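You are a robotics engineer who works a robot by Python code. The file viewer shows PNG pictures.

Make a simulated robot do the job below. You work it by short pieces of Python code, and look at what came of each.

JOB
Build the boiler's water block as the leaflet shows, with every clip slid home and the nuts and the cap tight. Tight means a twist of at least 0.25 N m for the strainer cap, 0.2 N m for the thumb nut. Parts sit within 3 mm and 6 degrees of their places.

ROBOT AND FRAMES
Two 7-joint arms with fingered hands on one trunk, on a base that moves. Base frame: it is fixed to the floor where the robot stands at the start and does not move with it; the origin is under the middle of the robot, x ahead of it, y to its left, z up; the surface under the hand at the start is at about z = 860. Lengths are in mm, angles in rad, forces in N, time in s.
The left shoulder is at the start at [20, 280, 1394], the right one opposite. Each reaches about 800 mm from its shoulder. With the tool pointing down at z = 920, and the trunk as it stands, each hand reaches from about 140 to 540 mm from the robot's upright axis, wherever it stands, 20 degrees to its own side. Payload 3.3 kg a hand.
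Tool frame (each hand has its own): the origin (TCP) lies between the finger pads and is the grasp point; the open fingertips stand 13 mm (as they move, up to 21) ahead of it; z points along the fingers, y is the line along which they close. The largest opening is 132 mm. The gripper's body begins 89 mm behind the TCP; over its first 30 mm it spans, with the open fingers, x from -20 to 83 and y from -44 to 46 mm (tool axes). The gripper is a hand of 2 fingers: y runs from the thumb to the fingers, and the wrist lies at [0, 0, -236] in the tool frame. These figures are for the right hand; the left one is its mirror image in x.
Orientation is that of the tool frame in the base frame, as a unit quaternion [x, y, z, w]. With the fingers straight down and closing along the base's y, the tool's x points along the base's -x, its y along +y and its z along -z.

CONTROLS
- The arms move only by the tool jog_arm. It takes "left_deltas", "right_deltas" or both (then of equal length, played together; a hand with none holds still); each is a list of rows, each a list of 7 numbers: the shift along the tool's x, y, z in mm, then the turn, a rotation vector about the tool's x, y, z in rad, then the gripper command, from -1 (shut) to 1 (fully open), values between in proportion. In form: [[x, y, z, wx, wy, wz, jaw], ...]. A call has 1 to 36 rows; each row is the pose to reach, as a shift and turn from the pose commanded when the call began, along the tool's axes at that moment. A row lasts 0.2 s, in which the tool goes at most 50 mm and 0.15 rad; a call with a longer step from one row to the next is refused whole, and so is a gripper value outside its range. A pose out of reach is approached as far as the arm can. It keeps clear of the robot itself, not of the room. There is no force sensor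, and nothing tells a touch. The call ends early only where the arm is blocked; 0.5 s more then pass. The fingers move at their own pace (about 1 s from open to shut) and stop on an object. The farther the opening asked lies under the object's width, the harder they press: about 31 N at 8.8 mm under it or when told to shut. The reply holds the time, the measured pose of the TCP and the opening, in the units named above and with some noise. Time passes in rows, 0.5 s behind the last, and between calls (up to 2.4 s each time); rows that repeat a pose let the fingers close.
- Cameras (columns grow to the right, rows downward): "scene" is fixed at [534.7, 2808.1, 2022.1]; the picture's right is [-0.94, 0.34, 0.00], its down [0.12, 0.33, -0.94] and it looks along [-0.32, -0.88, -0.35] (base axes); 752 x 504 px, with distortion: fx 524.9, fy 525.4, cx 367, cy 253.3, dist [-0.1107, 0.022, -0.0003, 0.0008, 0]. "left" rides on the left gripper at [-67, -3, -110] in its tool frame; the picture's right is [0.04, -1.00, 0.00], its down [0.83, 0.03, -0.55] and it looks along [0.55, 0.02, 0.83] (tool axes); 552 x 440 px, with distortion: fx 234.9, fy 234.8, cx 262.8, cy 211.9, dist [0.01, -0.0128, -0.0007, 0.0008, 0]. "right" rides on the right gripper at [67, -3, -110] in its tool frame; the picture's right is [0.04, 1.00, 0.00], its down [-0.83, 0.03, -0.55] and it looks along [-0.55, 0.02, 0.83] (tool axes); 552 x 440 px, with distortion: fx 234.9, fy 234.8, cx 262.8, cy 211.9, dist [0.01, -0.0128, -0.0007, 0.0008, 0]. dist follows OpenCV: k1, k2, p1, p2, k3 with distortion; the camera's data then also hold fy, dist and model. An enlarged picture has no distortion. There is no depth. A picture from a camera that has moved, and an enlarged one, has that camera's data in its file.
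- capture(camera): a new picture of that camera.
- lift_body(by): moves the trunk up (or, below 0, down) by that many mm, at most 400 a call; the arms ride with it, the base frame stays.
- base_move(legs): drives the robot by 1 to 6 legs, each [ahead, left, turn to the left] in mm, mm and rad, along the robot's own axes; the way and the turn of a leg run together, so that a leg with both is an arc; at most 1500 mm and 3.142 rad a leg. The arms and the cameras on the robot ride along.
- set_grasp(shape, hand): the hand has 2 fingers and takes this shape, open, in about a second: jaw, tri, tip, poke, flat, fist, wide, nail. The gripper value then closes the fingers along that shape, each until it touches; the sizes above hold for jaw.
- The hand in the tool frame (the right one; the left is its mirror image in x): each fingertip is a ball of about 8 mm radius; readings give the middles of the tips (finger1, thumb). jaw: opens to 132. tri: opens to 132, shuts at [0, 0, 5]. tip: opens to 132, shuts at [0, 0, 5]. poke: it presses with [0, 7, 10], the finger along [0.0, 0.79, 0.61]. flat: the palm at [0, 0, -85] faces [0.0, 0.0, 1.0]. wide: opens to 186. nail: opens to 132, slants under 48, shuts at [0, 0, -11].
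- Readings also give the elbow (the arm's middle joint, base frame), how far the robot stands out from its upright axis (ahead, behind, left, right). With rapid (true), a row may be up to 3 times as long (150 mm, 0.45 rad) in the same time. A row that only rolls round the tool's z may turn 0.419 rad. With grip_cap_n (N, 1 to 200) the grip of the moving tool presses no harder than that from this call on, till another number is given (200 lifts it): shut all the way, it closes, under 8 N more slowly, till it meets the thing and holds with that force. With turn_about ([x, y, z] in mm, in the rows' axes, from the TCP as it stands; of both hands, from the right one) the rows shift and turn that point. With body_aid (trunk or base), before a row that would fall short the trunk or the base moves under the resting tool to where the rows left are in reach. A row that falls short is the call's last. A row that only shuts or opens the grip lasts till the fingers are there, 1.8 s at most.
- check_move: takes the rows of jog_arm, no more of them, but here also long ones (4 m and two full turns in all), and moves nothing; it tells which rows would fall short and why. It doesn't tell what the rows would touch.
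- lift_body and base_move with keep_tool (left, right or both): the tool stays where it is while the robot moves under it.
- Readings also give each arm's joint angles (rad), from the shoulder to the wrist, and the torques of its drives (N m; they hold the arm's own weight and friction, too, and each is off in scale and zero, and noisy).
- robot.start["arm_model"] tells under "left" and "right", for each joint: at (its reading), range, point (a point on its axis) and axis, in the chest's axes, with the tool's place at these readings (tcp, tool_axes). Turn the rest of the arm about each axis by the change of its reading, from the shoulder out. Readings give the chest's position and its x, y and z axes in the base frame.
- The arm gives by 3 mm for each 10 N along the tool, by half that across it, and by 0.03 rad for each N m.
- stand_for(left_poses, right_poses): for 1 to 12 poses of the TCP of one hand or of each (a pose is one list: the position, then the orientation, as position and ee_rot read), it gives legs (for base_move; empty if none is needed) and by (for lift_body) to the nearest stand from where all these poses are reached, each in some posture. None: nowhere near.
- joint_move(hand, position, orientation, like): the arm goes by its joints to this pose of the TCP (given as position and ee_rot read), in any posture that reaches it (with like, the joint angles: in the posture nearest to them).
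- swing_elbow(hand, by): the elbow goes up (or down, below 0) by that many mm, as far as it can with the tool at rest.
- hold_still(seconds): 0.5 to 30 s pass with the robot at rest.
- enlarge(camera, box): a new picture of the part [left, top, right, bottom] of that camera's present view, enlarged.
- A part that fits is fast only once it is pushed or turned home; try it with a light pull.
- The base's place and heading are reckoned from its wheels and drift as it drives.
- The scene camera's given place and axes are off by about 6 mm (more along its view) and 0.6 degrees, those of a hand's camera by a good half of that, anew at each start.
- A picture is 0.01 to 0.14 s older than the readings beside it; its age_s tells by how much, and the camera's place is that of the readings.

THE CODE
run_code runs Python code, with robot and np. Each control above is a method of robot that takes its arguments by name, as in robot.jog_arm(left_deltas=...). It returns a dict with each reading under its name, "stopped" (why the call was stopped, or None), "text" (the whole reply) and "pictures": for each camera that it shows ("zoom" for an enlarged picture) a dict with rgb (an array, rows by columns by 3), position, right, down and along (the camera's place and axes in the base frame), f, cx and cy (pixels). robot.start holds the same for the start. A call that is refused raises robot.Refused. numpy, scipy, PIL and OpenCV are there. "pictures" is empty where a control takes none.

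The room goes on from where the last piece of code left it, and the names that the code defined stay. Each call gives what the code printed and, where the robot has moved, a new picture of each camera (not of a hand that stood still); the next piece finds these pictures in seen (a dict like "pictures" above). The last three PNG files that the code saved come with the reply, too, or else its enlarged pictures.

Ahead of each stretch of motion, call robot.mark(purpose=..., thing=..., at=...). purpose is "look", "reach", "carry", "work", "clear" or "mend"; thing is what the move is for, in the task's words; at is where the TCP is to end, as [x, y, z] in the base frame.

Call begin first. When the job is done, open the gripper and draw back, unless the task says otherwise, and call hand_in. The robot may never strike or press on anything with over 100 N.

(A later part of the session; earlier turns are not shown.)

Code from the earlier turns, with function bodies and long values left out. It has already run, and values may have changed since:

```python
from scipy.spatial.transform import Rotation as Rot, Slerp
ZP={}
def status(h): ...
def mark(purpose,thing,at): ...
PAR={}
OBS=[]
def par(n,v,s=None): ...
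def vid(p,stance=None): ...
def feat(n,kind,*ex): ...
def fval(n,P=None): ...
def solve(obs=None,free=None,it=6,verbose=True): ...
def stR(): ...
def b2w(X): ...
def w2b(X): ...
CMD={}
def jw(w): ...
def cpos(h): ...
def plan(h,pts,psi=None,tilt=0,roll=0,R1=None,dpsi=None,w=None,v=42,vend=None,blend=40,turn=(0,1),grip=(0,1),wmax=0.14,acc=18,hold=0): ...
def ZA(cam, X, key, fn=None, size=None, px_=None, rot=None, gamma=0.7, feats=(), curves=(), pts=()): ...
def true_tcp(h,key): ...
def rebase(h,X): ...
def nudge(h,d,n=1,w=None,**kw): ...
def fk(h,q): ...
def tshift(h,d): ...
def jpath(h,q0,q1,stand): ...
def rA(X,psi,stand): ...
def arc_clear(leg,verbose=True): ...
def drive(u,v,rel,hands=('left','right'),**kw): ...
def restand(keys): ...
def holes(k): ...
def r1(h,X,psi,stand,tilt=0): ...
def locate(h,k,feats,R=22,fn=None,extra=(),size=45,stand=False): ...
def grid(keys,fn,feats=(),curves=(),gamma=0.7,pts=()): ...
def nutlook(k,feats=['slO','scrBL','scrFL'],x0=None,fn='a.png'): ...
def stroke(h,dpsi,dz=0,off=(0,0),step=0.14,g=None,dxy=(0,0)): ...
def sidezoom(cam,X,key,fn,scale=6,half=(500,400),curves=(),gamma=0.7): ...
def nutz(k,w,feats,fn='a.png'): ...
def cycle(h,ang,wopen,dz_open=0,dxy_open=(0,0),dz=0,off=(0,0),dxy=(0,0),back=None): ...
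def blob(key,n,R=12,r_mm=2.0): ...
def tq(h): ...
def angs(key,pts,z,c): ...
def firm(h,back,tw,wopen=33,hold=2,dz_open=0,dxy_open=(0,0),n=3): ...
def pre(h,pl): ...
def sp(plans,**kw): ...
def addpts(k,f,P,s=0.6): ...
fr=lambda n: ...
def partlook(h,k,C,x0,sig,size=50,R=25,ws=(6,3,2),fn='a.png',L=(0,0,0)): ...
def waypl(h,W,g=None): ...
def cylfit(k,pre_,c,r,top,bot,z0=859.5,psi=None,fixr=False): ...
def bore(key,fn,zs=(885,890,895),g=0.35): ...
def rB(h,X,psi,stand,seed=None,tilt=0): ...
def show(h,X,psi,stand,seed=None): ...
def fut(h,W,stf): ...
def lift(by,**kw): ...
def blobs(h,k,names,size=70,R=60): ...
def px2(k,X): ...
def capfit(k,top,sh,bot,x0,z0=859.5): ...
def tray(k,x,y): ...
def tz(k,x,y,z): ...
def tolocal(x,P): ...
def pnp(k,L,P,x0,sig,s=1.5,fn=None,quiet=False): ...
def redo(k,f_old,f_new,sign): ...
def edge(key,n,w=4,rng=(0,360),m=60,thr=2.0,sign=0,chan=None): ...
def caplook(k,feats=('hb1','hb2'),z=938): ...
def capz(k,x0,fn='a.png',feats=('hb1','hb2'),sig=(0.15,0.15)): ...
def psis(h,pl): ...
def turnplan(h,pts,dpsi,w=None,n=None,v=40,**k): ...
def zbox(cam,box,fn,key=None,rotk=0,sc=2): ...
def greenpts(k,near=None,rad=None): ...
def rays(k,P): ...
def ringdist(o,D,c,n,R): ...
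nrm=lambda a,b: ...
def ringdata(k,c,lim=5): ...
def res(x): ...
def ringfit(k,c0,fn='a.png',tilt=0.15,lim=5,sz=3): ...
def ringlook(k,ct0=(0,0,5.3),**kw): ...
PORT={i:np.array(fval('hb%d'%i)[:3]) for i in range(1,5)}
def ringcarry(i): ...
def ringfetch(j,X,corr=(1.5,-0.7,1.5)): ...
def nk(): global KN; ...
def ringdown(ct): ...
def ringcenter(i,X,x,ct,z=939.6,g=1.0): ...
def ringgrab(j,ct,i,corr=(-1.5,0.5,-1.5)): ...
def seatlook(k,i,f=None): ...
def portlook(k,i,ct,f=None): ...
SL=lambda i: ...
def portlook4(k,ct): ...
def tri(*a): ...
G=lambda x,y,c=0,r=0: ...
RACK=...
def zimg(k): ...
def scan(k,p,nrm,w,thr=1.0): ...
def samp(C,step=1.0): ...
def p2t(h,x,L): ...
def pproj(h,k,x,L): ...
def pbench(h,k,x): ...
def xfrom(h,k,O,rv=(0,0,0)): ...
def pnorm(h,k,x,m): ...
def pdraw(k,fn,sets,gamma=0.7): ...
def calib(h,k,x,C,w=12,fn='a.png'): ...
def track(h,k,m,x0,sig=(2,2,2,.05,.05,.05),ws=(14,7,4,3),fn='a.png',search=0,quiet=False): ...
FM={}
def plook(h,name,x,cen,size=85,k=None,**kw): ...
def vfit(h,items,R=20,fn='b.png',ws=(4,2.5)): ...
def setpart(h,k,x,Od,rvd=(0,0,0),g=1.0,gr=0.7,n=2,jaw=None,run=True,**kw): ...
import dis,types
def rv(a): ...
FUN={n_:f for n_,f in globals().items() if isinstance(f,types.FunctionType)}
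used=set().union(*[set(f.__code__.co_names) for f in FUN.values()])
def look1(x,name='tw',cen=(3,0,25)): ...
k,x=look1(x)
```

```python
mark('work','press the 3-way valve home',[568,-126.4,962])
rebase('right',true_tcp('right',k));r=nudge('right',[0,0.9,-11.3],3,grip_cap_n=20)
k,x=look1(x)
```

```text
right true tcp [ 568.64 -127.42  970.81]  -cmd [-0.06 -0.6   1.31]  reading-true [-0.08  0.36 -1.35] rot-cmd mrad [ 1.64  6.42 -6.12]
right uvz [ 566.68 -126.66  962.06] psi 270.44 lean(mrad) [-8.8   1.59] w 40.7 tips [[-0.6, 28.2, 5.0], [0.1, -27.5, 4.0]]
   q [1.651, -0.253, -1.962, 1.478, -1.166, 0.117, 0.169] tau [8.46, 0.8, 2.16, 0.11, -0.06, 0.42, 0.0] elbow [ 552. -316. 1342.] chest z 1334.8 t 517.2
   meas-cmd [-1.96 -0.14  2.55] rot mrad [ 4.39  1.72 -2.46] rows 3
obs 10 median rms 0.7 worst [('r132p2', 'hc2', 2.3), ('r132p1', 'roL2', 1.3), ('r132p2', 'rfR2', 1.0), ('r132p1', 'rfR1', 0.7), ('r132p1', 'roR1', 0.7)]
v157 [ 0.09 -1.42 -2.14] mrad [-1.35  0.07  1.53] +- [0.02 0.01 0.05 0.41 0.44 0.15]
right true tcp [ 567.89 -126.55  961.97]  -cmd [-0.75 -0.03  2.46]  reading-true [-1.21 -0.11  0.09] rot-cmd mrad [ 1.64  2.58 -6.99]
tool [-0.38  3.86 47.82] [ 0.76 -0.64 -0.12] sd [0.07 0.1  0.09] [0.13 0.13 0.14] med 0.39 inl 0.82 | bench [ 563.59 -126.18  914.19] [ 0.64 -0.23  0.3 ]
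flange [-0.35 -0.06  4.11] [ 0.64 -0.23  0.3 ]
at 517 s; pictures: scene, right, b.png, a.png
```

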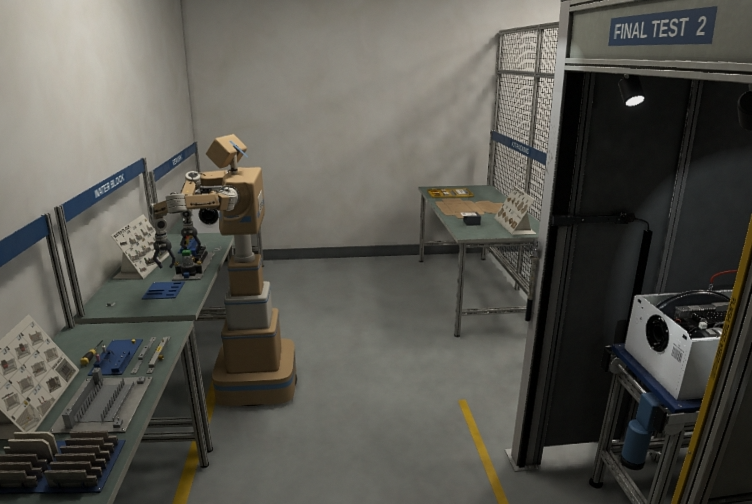

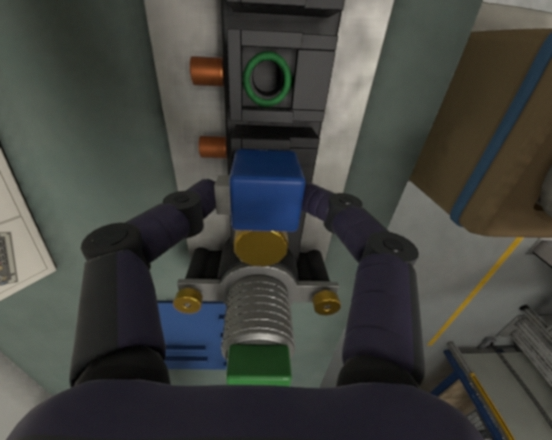

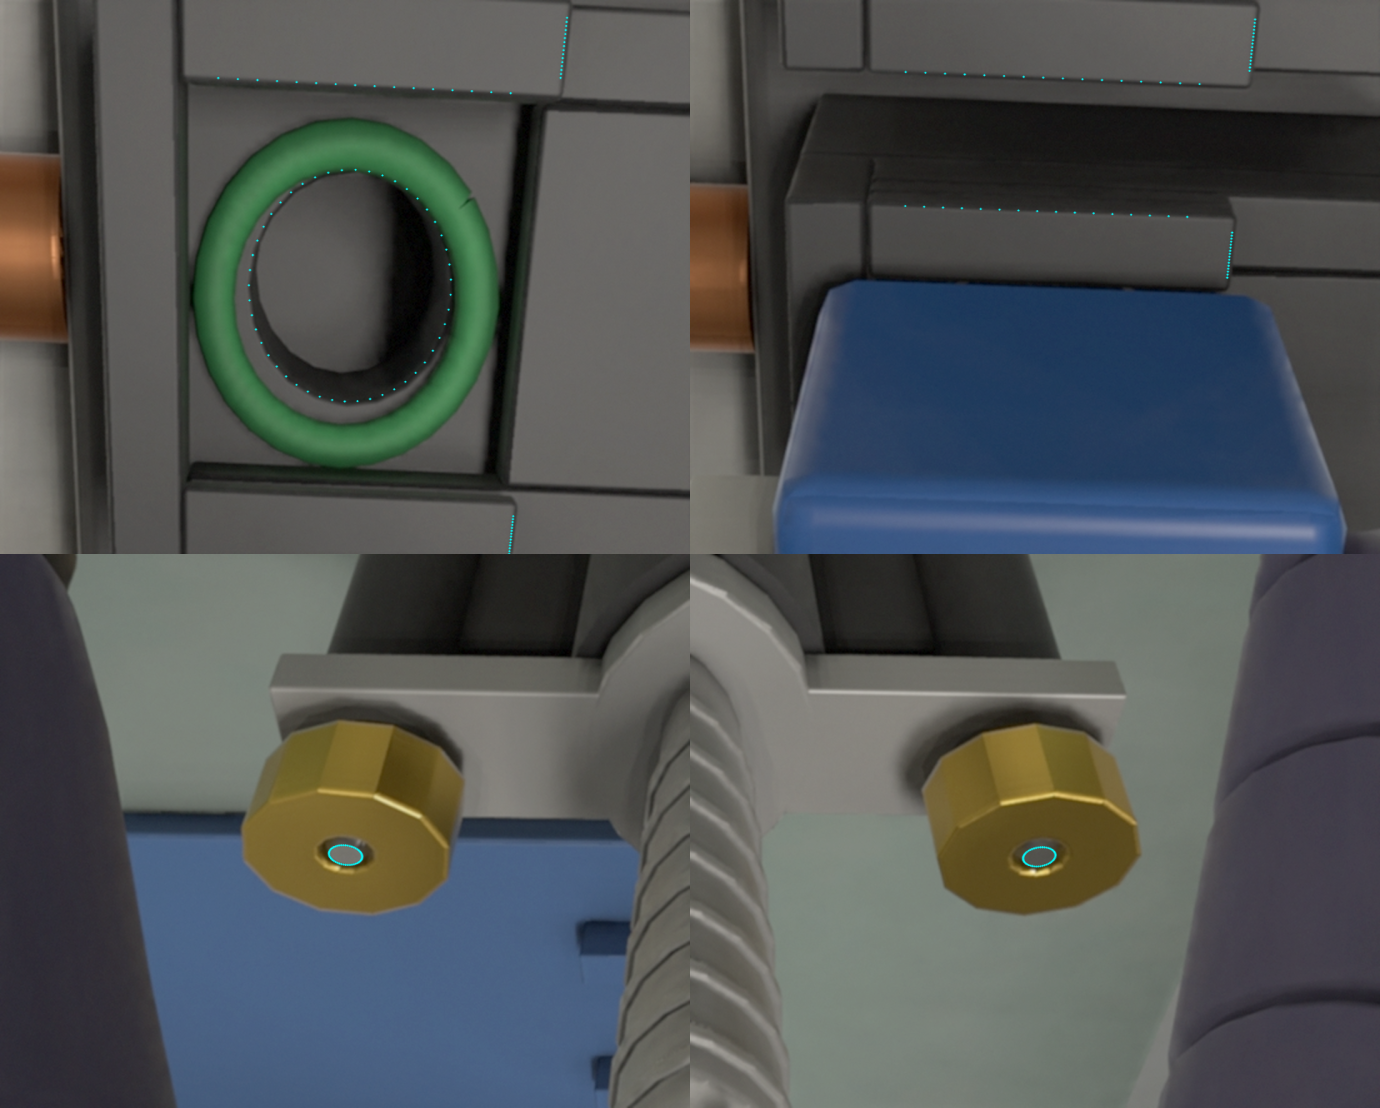

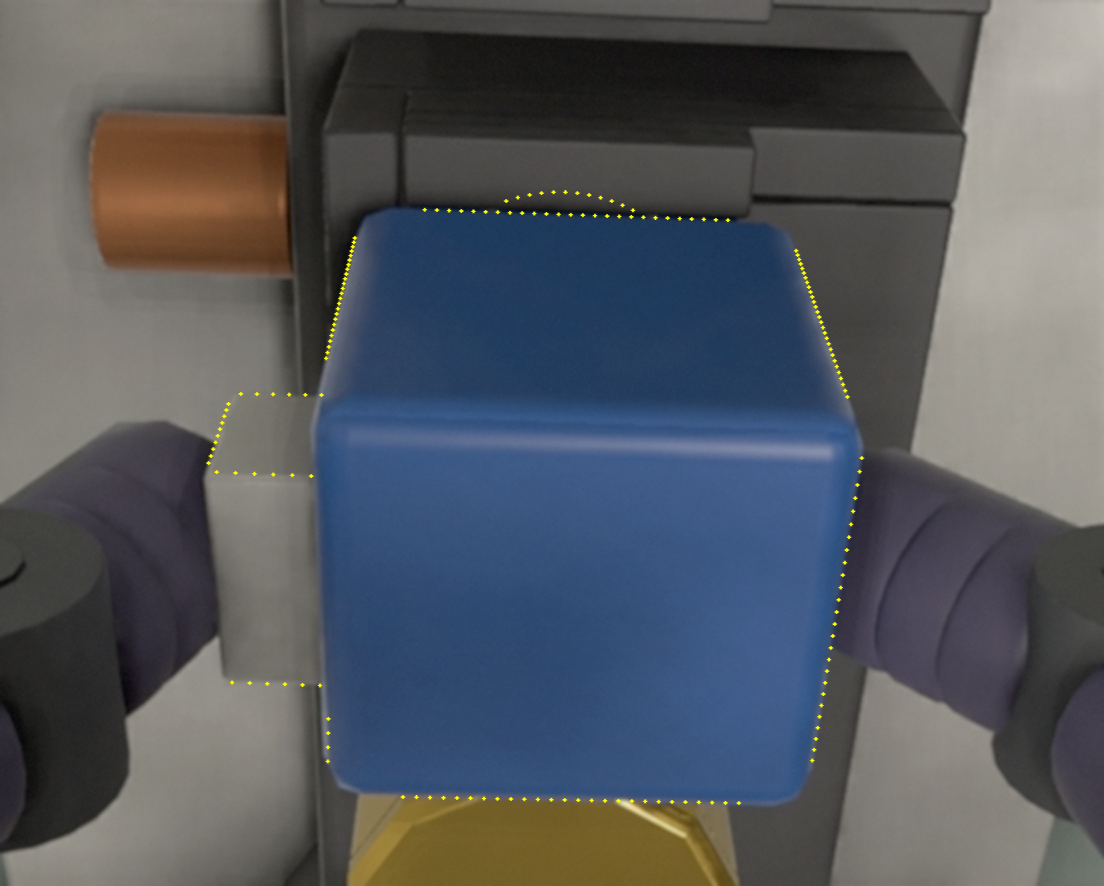

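```python
mark('clear','3-way valve',[568,-126.4,962])
R0=CMD['right'][1];c0=cpos('right')+[0,0,2.3]
r=sp({'right':[(b2w(c0),R0,jw(57)),(b2w(c0),R0,jw(57))]},grip_cap_n=20)
k,x=look1(x)
ZA('right',[478,-416,864],'r133k1',size=70,rot=False) if False else None
```

```text
right uvz [ 568.37 -127.83  959.76] psi 270.29 lean(mrad) [-14.  -2.] w 56.2 tips [[0.8, 36.2, 4.7], [0.2, -36.7, 5.0]]
   q [1.648, -0.251, -1.963, 1.475, -1.164, 0.119, 0.164] tau [11.88, 0.62, 3.63, -0.68, -0.09, 0.08, -0.03] elbow [ 552. -315. 1346.] chest z 1334.5 t 518.1
   meas-cmd [-0.27 -1.32 -2.05] rot mrad [ 0.77  6.91 -5.25] rows 2
obs 10 median rms 0.86 worst [('r133p2', 'hc2', 2.5), ('r133p1', 'roL2', 1.4), ('r133p1', 'roR1', 0.9), ('r133p2', 'rfL2', 0.8), ('r133sB', 'stB', 0.6)]
v158 [ 0.63 -0.62 -0.4 ] mrad [ 0.33 -1.91  1.32] +- [0.02 0.01 0.05 0.41 0.44 0.16]
right true tcp [ 568.25 -127.62  960.24]  -cmd [-0.39 -1.11 -1.57]  reading-true [ 0.12 -0.21 -0.49] rot-cmd mrad [ 1.16  5.59 -6.5 ]
tool [-1.46  4.01 45.94] [ 1.06 -0.78 -0.12] sd [0.08 0.1  0.1 ] [0.13 0.14 0.13] med 0.33 inl 0.8 | bench [ 563.67 -126.21  914.35] [ 0.75 -0.35  0.32]
flange [-0.27 -0.08  4.28] [ 0.75 -0.35  0.32]
at 518 s; pictures: scene, right, b.png, a.png
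```

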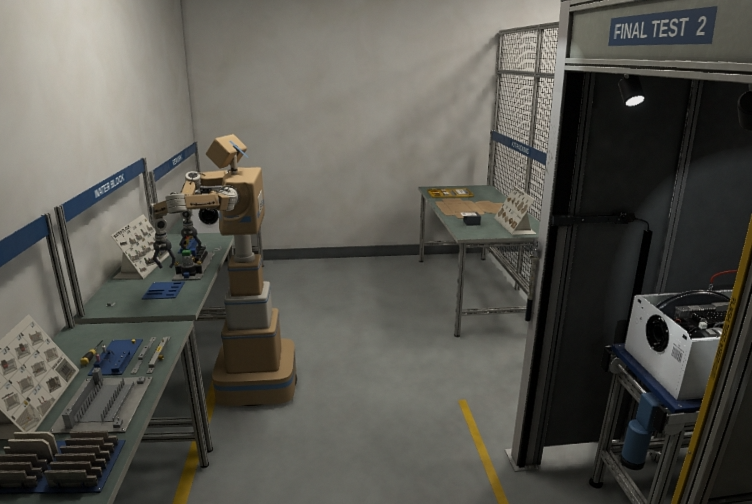

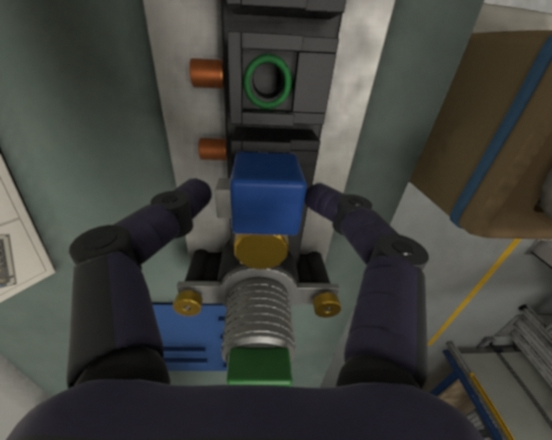

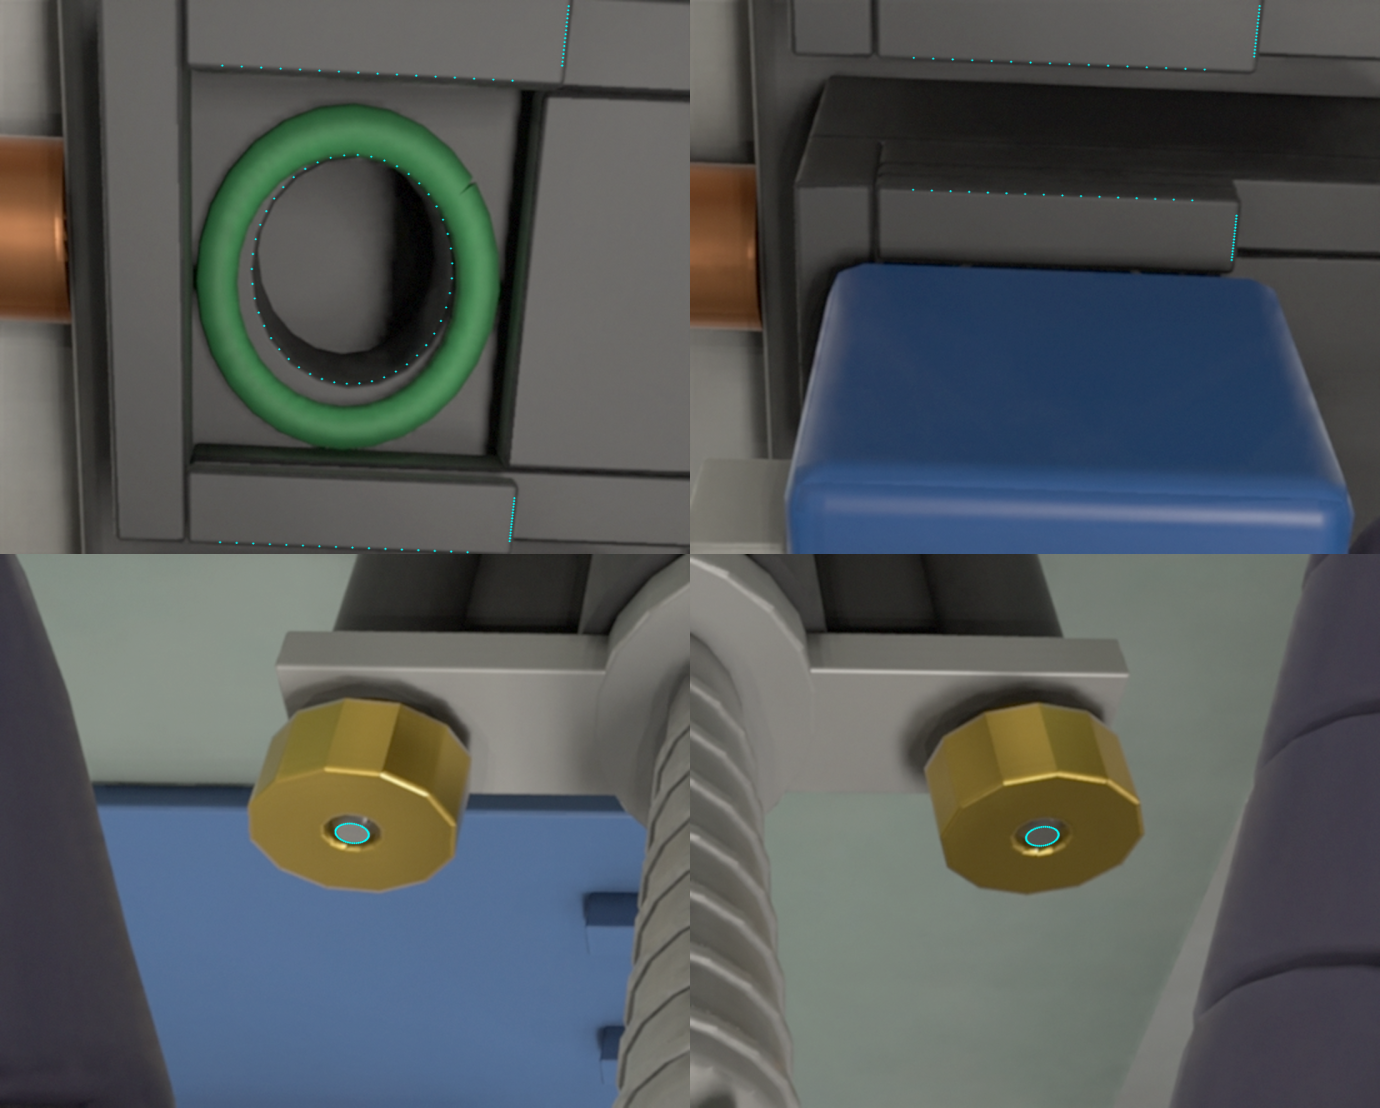

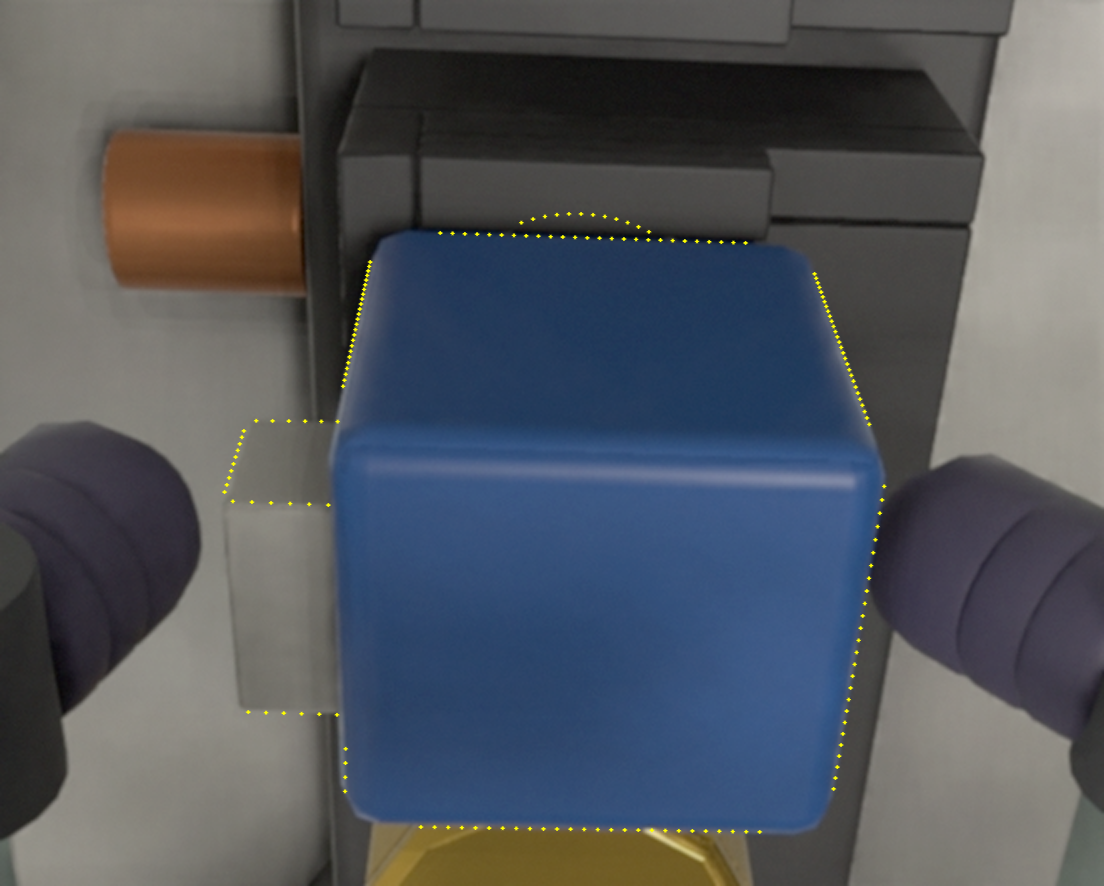

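```python
X=true_tcp('right',k);rebase('right',X)
T=RACK['se']+[0,0,43.5];mark('reach','sensor',T);T=T+[3.5,1.0,-0.5]
pl=plan('right',[X+[0,-38,18],[630,-310,990],T+[0,4,45],T],psi=270.4,w=38,v=44,blend=28,turn=(0.2,0.7),grip=(0.3,0.7))
r=sp({'right':pl},grip_cap_n=20);print(r['stopped'])
n=nk();kk='r%d'%n
X=locate('right',kk,['rackscr','scrBR'],fn='b.png')
ZA('right',RACK['se']+[0,0,25],kk+'p','a.png',size=80,rot=False,pts=[fval('rkA'),fval('rkB'),RACK['se']+[0,0,53.5]])
```

```text
right true tcp [ 568.25 -127.62  960.24]  -cmd [-0.39 -1.11 -1.57]  reading-true [ 0.12 -0.21 -0.49] rot-cmd mrad [ 1.16  5.59 -6.5 ]
right uvz [ 685.28 -402.85  927.31] psi 270.28 lean(mrad) [-2.  4.] w 37.7 tips [[-0.1, 26.1, 4.7], [0.0, -29.0, 5.5]]
   q [1.646, 0.449, -2.19, 1.452, -0.988, 0.131, -0.55] tau [14.01, -0.23, 3.05, -1.16, -0.03, 0.09, -0.07] elbow [ 551. -521. 1343.] chest z 1337.3 t 521.5
   meas-cmd [-2.02  0.65 -1.69] rot mrad [ 4.    2.01 -2.01] rows 11
None
obs 2 median rms 13.46 worst [('r134_scrBR', 'scrBR', 21.4), ('r134_rackscr', 'rackscr', 2.1)]
v159 [ 4.55  1.07 -0.59] mrad [-0.2  -1.56 -0.58] +- [0.2  0.5  0.74 1.97 1.98 1.99]
right true tcp [ 689.   -400.4   928.09]  -cmd [ 1.7   3.1  -0.91]  reading-true [-3.72 -2.45 -0.78] rot-cmd mrad [ 1.08  1.26 -4.77]
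at 521 s; pictures: scene, right, b.png, a.png
```

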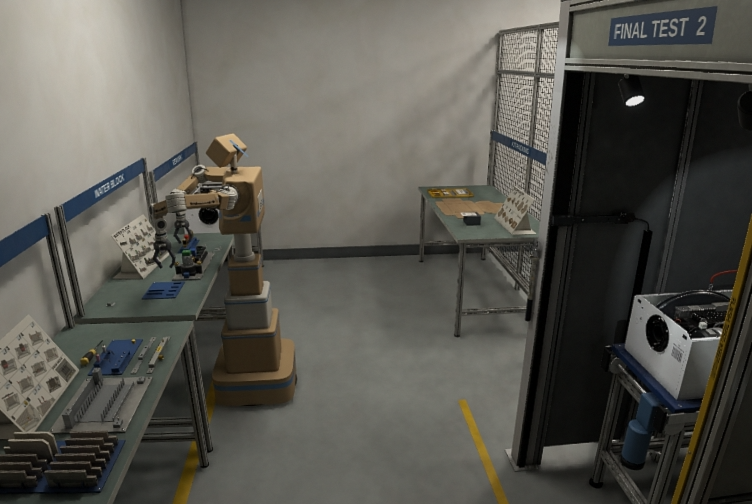

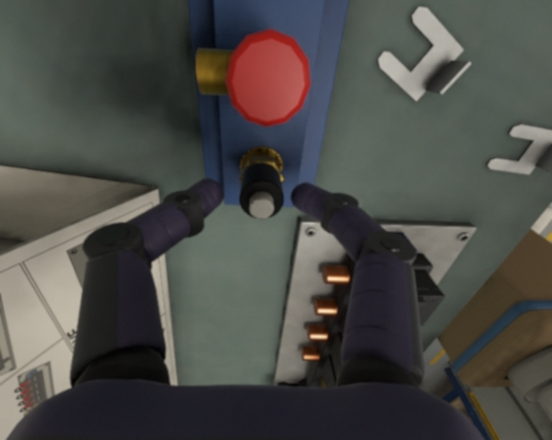

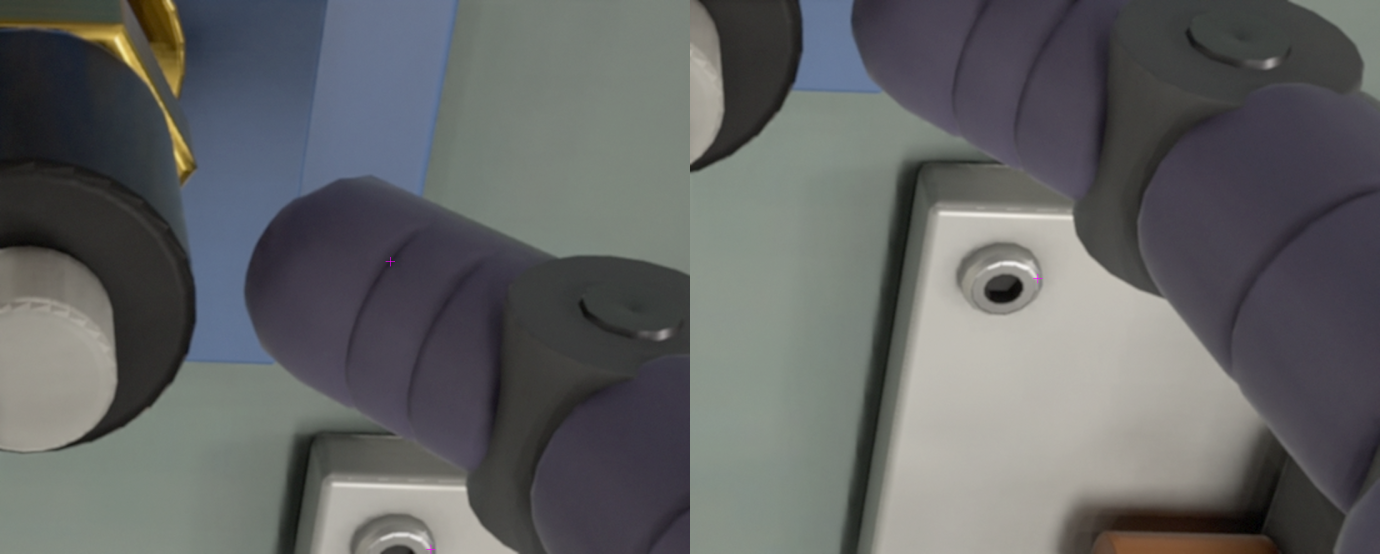

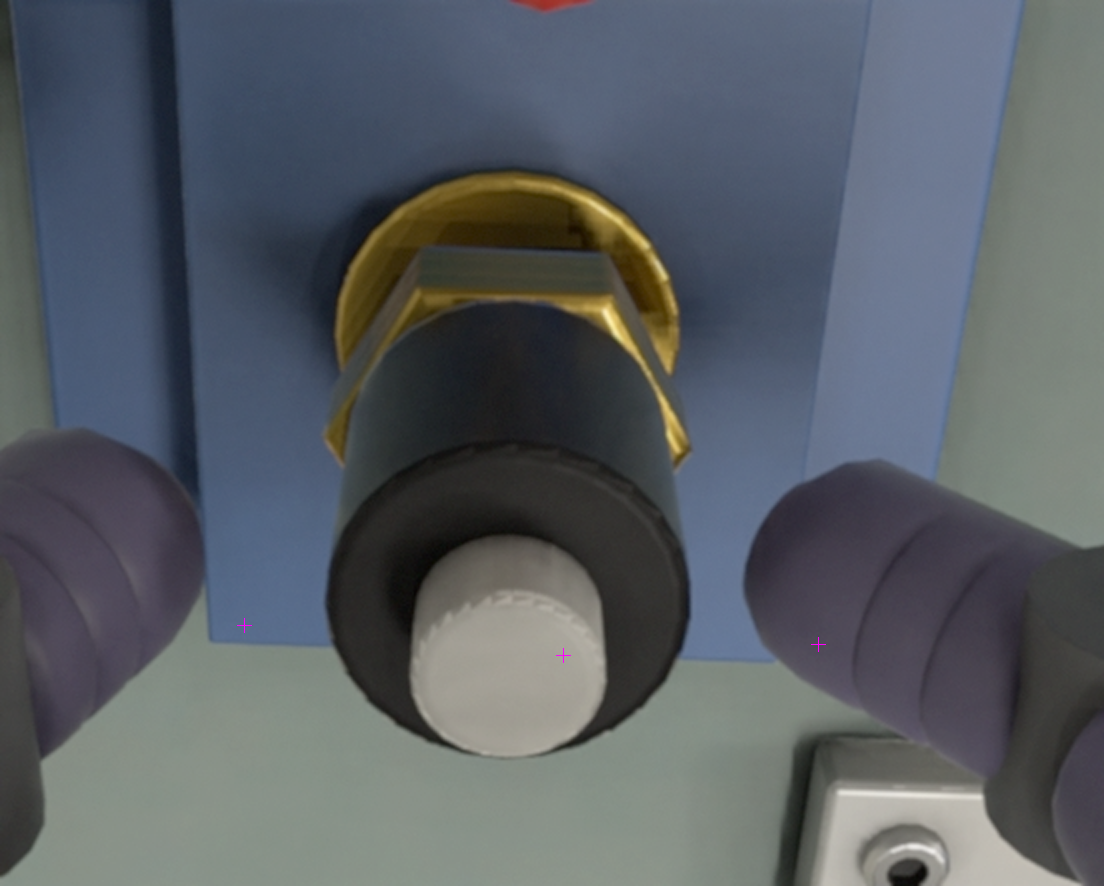

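```python
v=vid(ZP[kk+'p']);OBS[:]=[o for o in OBS if o['v']!=v]
for n_ in list(PAR):
    if n_.startswith(v+'_'): PAR[n_]=0.0
addpts(kk+'p','rkB',[(209,641)],s=0.7);solve([o for o in OBS if o['v']==v],lambda n:n.startswith(v+'_'),verbose=False)
X=locate('right',kk+'b',['scrBR','scrFR'],fn='b.png')
def circ3(pre_,c,r,fix=None):
    par(pre_+'Z',c[2],3);par(pre_+'R',r,1)
    feat(pre_,'circ',fix+'U',fix+'V',pre_+'Z',pre_+'R')
par('seU',683.8,1);par('seV',-404.5,1)
circ3('seFl',[0,0,886.3],14.25,'se');circ3('seBk',[0,0,932],11.8,'se');circ3('seKn',[0,0,939.5],6,'se');circ3('seBb',[0,0,908.5],11.8,'se')
grid([kk+'p','r94se','r126se'],'a.png',feats=['seFl','seBk','seKn','seBb'])
```

```text
obs 3 median rms 0.5 worst [('r134b_scrBR', 'scrBR', 0.8), ('r134b_scrFR', 'scrFR', 0.5), ('r134p', 'rkB', 0.4)]
v159 [ 0.69 -0.64  0.56] mrad [-0.2   0.12  2.62] +- [0.19 0.22 0.33 1.85 1.53 1.15]
right true tcp [ 685.77 -403.11  929.23]  -cmd [-1.53  0.39  0.23]  reading-true [-0.49  0.26 -1.92] rot-cmd mrad [ 0.62  2.87 -1.58]
at 521 s; pictures: b.png, a.png
```

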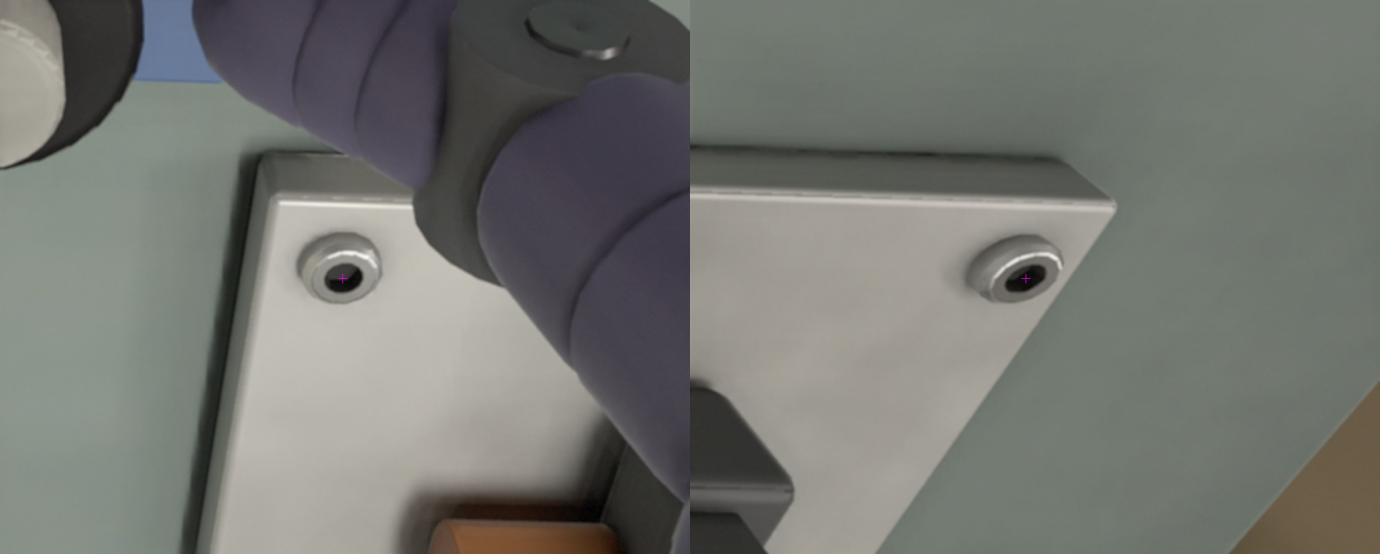

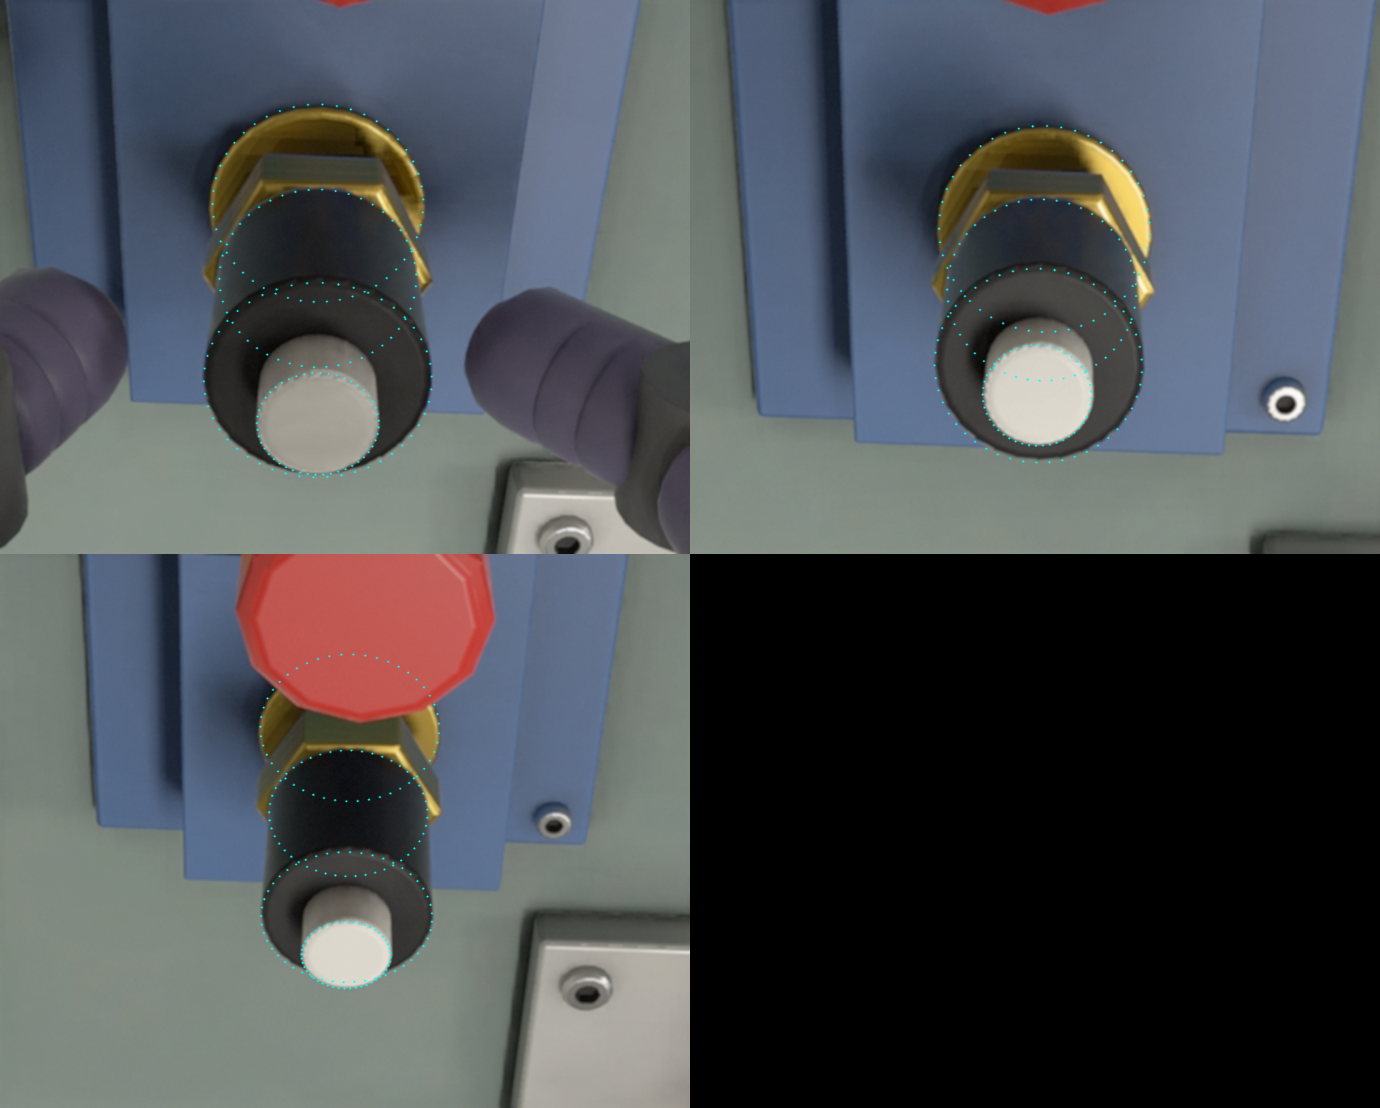

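```python
PAR['seBkZ']=931.2;PAR['seFlZ']=886.8;PAR['seFlR']=14.2;PAR['seKnZ']=939.0;PAR['seBkR']=11.7
KS=[kk+'p','r94se','r126se']
for it in range(2):
    OBS[:]=[o for o in OBS if not o['f'].startswith('se') or o['f'] in('sensor','sealO','sealI')]
    for k_ in KS:
        if k_!='r126se': edge(k_,'seFl',w=2.5,rng=(180,360))
        edge(k_,'seBk',w=2.5,rng=(-20,50));edge(k_,'seBk',w=2.5,rng=(130,200));edge(k_,'seKn',w=2.5,rng=(0,180));edge(k_,'seBb',w=2.5,rng=(235,305))
    solve([o for o in OBS if o['v'] in('v118','v150',v)],lambda n:n[:2]=='se' and n[2:4] in('U','V','Fl','Bk','Kn','Bb') or n.startswith(v+'_'))
print({n_:round(PAR[n_],2) for n_ in PAR if n_[:2]=='se'});X=true_tcp('right',kk+'p')
RACK['se']=np.array([PAR['seU'],PAR['seV'],886.])
xr=xfrom('right',kk+'p',RACK['se']);print(xr)
Z_=lambda n:(PAR[n+'Z']-886,PAR[n+'R'])
Cse=[('c',*Z_('seFl'),(180,360)),('c',*Z_('seBk'),(20,55)),('c',*Z_('seBk'),(125,160)),('c',*Z_('seKn'),(0,180)),('c',*Z_('seBb'),(240,300)),('c',45.5,6,(215,325)),('l',(-6,-12.1,14.5),(6,-12.1,14.5))]
FM['se']=calib('right',kk+'p',xr,Cse,w=6)
x=track('right',kk+'p',FM['se'],xr+[0.3,-0.3,0.3,0.01,0,0],sig=(2,2,2,.05,.05,.003),fn=None)
```

```text
obs 31 median rms 0.68 worst [('r94se', 'seFl', 1.4), ('r134b_scrBR', 'scrBR', 1.4), ('r126sa', 'cvN', 0.9), ('r94_rackscr', 'rackscr', 0.8), ('r134p', 'seBb', 0.8)]
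obs 31 median rms 0.7 worst [('r134b_scrBR', 'scrBR', 1.4), ('r94se', 'seFl', 1.4), ('r126sa', 'cvN', 0.9), ('r94se', 'seBb', 0.8), ('r94_rackscr', 'rackscr', 0.8)]
{'sensor_u': np.float64(683.75), 'sensor_v': np.float64(-404.81), 'sensor_z': np.float64(939.61), 'sealO_u': np.float64(691.35), 'sealO_v': np.float64(251.4), 'sealO_z': np.float64(876.16), 'sealO_r': np.float64(36.42), 'sealIr': np.float64(30.93), 'seU': np.float64(683.72), 'seV': np.float64(-404.56), 'seFlZ': np.float64(887.97), 'seFlR': np.float64(14.36), 'seBkZ': np.float64(930.96), 'seBkR': np.float64(11.92), 'seKnZ': np.float64(939.16), 'seKnR': np.float64(6.05), 'seBbZ': np.float64(908.29), 'seBbR': np.float64(11.87)}
right true tcp [ 685.65 -403.16  929.17]  -cmd [-1.65  0.34  0.17]  reading-true [-0.37  0.31 -1.86] rot-cmd mrad [ 0.4   3.28 -2.38]
[ 1.46  1.81 43.17  0.    0.    0.  ]
0 c shift px -0.5 inl 0.78 str 19.7 | 1 c shift px -1.2 inl 1.0 str 27.1 | 2 c shift px 0.5 inl 1.0 str 27.3 | 3 c shift px -0.2 inl 0.95 str 27.7 | 4 c shift px -0.1 inl 1.0 str 12.4 | 5 c shift px -4.0 inl 1.0 str 14.0 | 6 l shift px 1.9 inl 0.25 str 2.9 | 
tool [ 1.49  1.82 43.17] [0.15 0.13 0.25] sd [0.07 0.04 0.23] [0.07 0.14 0.17] med 0.37 inl 0.88 | bench [ 683.71 -404.6   886.01] [-0.04  0.01  0.01]
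at 521 s; pictures: a.png
```

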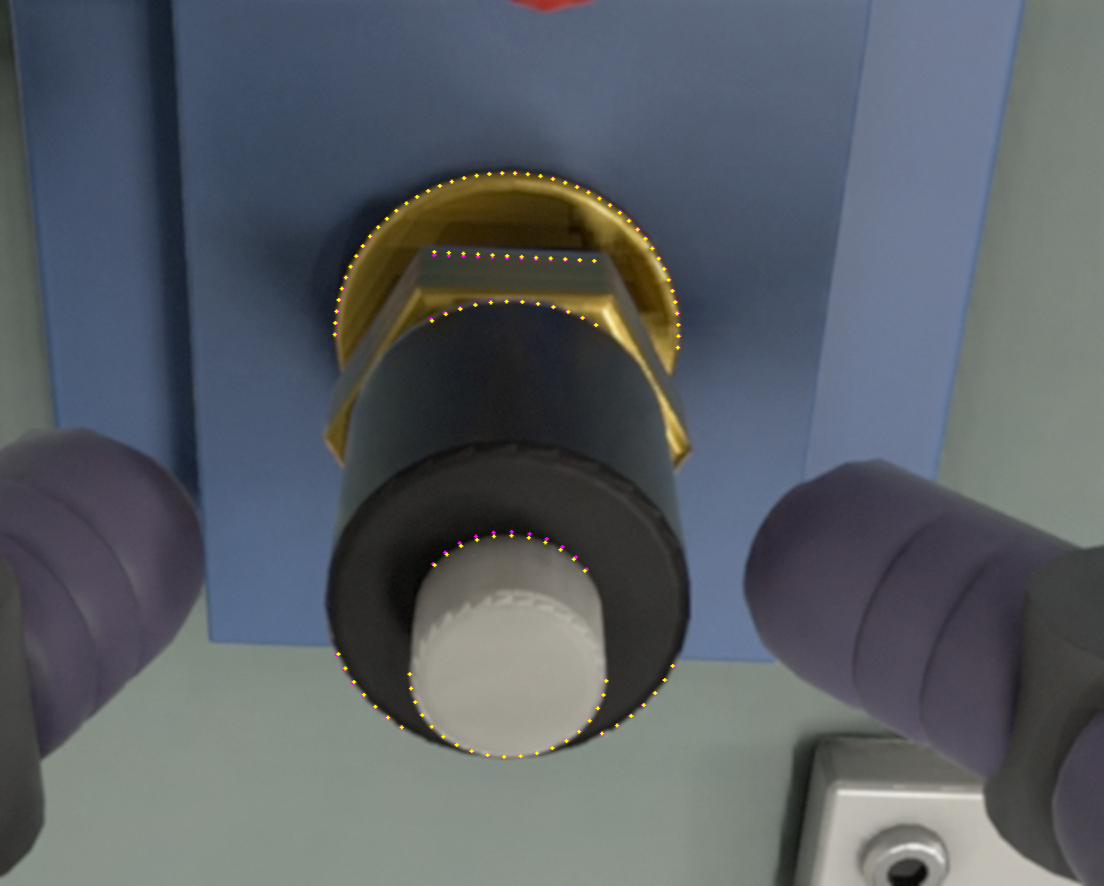

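```python
m=FM['se'];g_=m['I']!=6;FM['se']={a:m[a][g_] for a in m}
rebase('right',X);T=tshift('right',[1.3,1.7,0.6]);R0=CMD['right'][1]
r=sp({'right':[(b2w(T),R0,jw(34)),(b2w(T),R0,jw(34)),(b2w(T),R0,-1)]},grip_cap_n=15)
SIGR=(2,2,2,.05,.05,.003)
k,x=plook('right','se',[0,0,42.5,0,0,0],(0,0,25),size=80,search=16,sig=SIGR)
```

```text
right uvz [ 684.2  -404.51  928.41] psi 270.28 lean(mrad) [-2.  4.] w 21.4 tips [[0.8, 17.3, 4.7], [1.1, -18.4, 3.8]]
   q [1.644, 0.454, -2.19, 1.461, -0.988, 0.126, -0.548] tau [14.53, 0.5, 3.35, -0.77, -0.06, -0.01, -0.02] elbow [ 551. -521. 1340.] chest z 1337.3 t 523.2
   meas-cmd [ 0.24 -0.04 -0.16] rot mrad [ 4.    2.01 -2.01] rows 3
tool [ 0.81 -0.25 41.58] [-0.07 -0.17 -0.  ] sd [0.07 0.04 0.23] [0.07 0.13 0.17] med 0.34 inl 0.95 | bench [ 683.19 -405.15  886.54] [0.32 0.24 0.19]
at 523 s; pictures: scene, right, a.png
```

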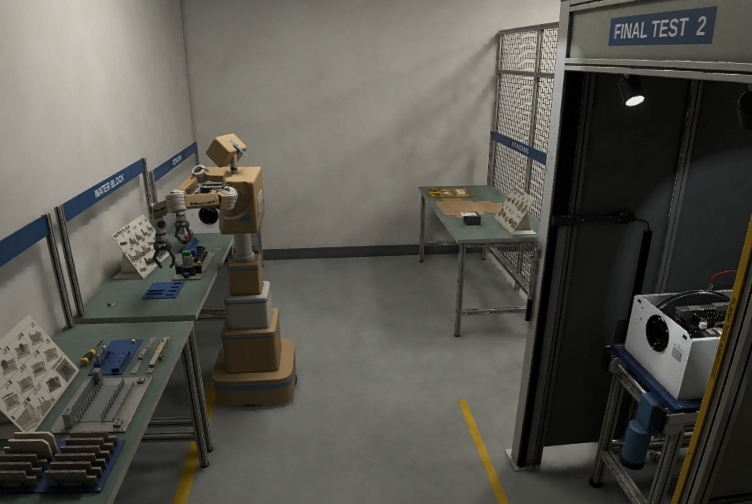

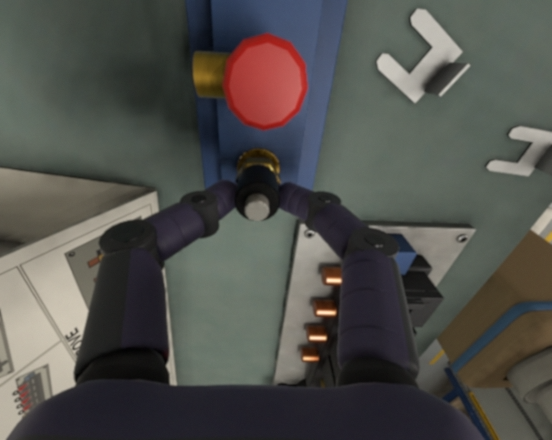

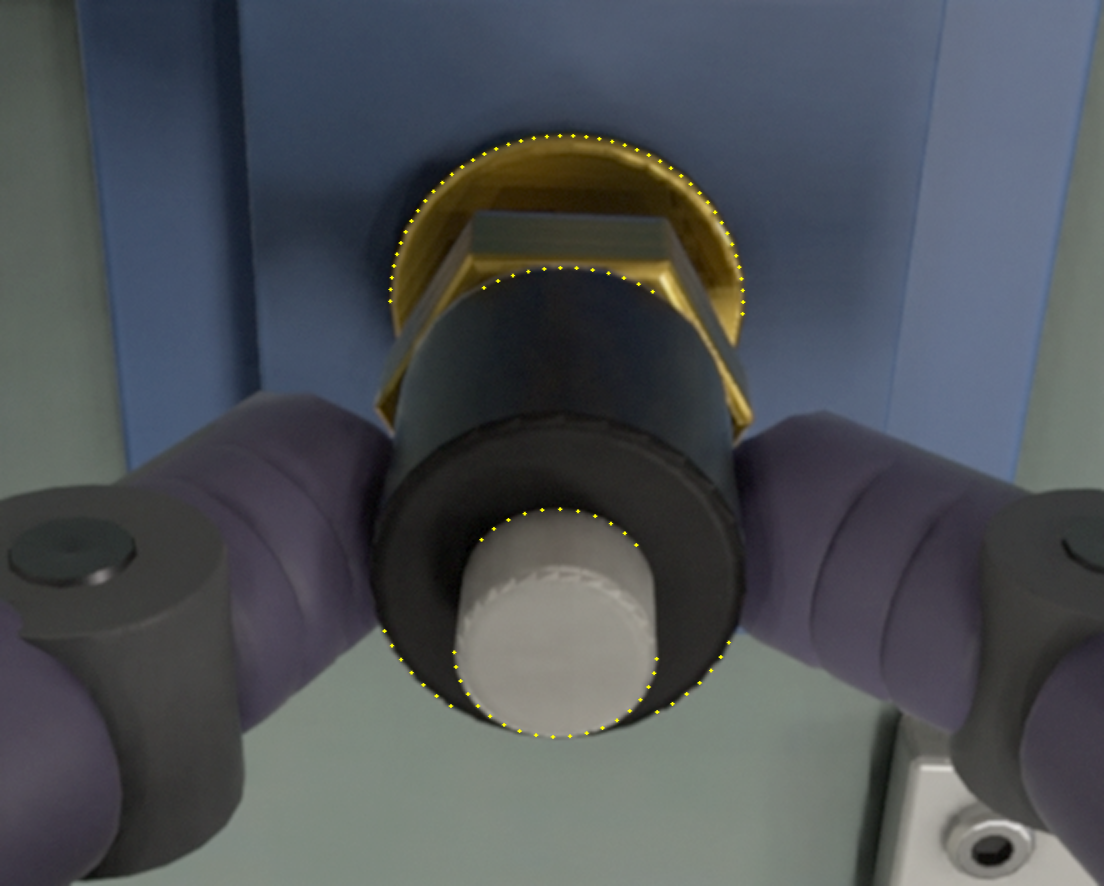

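```python
def carry(name,i,x,via,corr,zf=941,cap=15,label=''):
    Xt=RACK[name]-stR()[0]@CMD['right'][1].apply(x[:3]);rebase('right',Xt);c0=cpos('right');off=c0-RACK[name]
    P=np.r_[PORT[i][:2],zf]+off;mark('carry','%s into port %d'%(label,i),P-[0,0,zf-914]);P=P+corr
    pl=plan('right',[c0+[0,0,40]]+[np.array(w,float)+off for w in via]+[P+[0,-12,16],P],v=38,blend=22)
    print(np.round([w2b(p[0])-off for p in pl],0).tolist())
    r=sp({'right':pl},grip_cap_n=cap);print(r['stopped'])
carry('se',2,x,[[655,-385,962],[585,-270,966]],[-2.5,-0.5,0.3],label='sensor')
def lookp(i,name,x,cen=(0,0,25),size=85,sig=SIGR,search=10):
    kk='r%d'%nk();it=[]
    if i<4:
        ZA('right',PORT[i+1]+[0,0,8],kk+'a',size=62,rot=False);it.append((kk+'a',['riR%d'%(i+1),'rfL%d'%(i+1),'rfR%d'%(i+1),('hc%d'%(i+1),(20,160))]))
    ZA('right',PORT[i]+[-5,-5,8],kk+'b',size=66,rot=False);it.append((kk+'b',(['roL%d'%(i+1),'rfL%d'%(i+1)] if i<4 else [])+['roR%d'%i,'rfR%d'%i]))
    for s_,P in (('B',[630,5,937.5]),('F',[498,5,937.5])):
        ZA('right',P,kk+s_,size=45,rot=False);it.append((kk+s_,['st'+s_]))
    X=vfit('right',it)
    k,x=plook('right',name,x,cen,size=size,k=kk+'p',search=search,sig=sig);O,tl=pbench('right',k,x);print('flange',(O-PORT[i]).round(2),np.degrees(tl).round(2));return k,x
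k,x=lookp(2,'se',x)
```

```text
[[684.0, -405.0, 894.0], [682.0, -403.0, 919.0], [666.0, -392.0, 948.0], [645.0, -368.0, 963.0], [626.0, -337.0, 964.0], [607.0, -306.0, 965.0], [589.0, -275.0, 965.0], [576.0, -241.0, 963.0], [566.0, -207.0, 959.0], [561.0, -186.0, 948.0], [561.0, -180.0, 941.0]]
right uvz [ 563.11 -178.56  984.8 ] psi 270.28 lean(mrad) [-3.2  2.4] w 20.4 tips [[-0.1, 17.1, 4.0], [0.0, -16.3, 4.2]]
   q [1.691, -0.065, -1.922, 1.742, -1.196, 0.056, 0.227] tau [11.98, 0.68, 4.15, -0.26, -0.04, -0.03, -0.04] elbow [ 566. -368. 1363.] chest z 1340.8 t 525.8
   meas-cmd [1.94 1.16 1.92] rot mrad [ 2.4   3.2  -2.01] rows 11
None
obs 9 median rms 1.2 worst [('r136B', 'stB', 2.5), ('r136a', 'hc3', 2.2), ('r136F', 'stF', 1.6), ('r136b', 'roL3', 1.6), ('r136b', 'rfR2', 1.2)]
v161 [ 1.55 -1.23 -0.54] mrad [-1.69  0.01  0.47] +- [0.04 0.02 0.06 0.4  0.57 0.19]
right true tcp [ 563.21 -179.08  984.17]  -cmd [2.04 0.65 1.28]  reading-true [-0.1   0.52  0.63] rot-cmd mrad [-1.72  3.22 -2.59]
tool [ 0.85 -0.18 41.84] [ 0.14 -0.36 -0.  ] sd [0.1  0.08 0.3 ] [0.1  0.16 0.17] med 0.75 inl 0.66 | bench [ 563.28 -179.96  942.33] [0.32 0.02 0.25]
flange [-0.66  0.03 32.26] [0.32 0.02 0.25]
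at 526 s; pictures: scene, right, b.png, a.png
```

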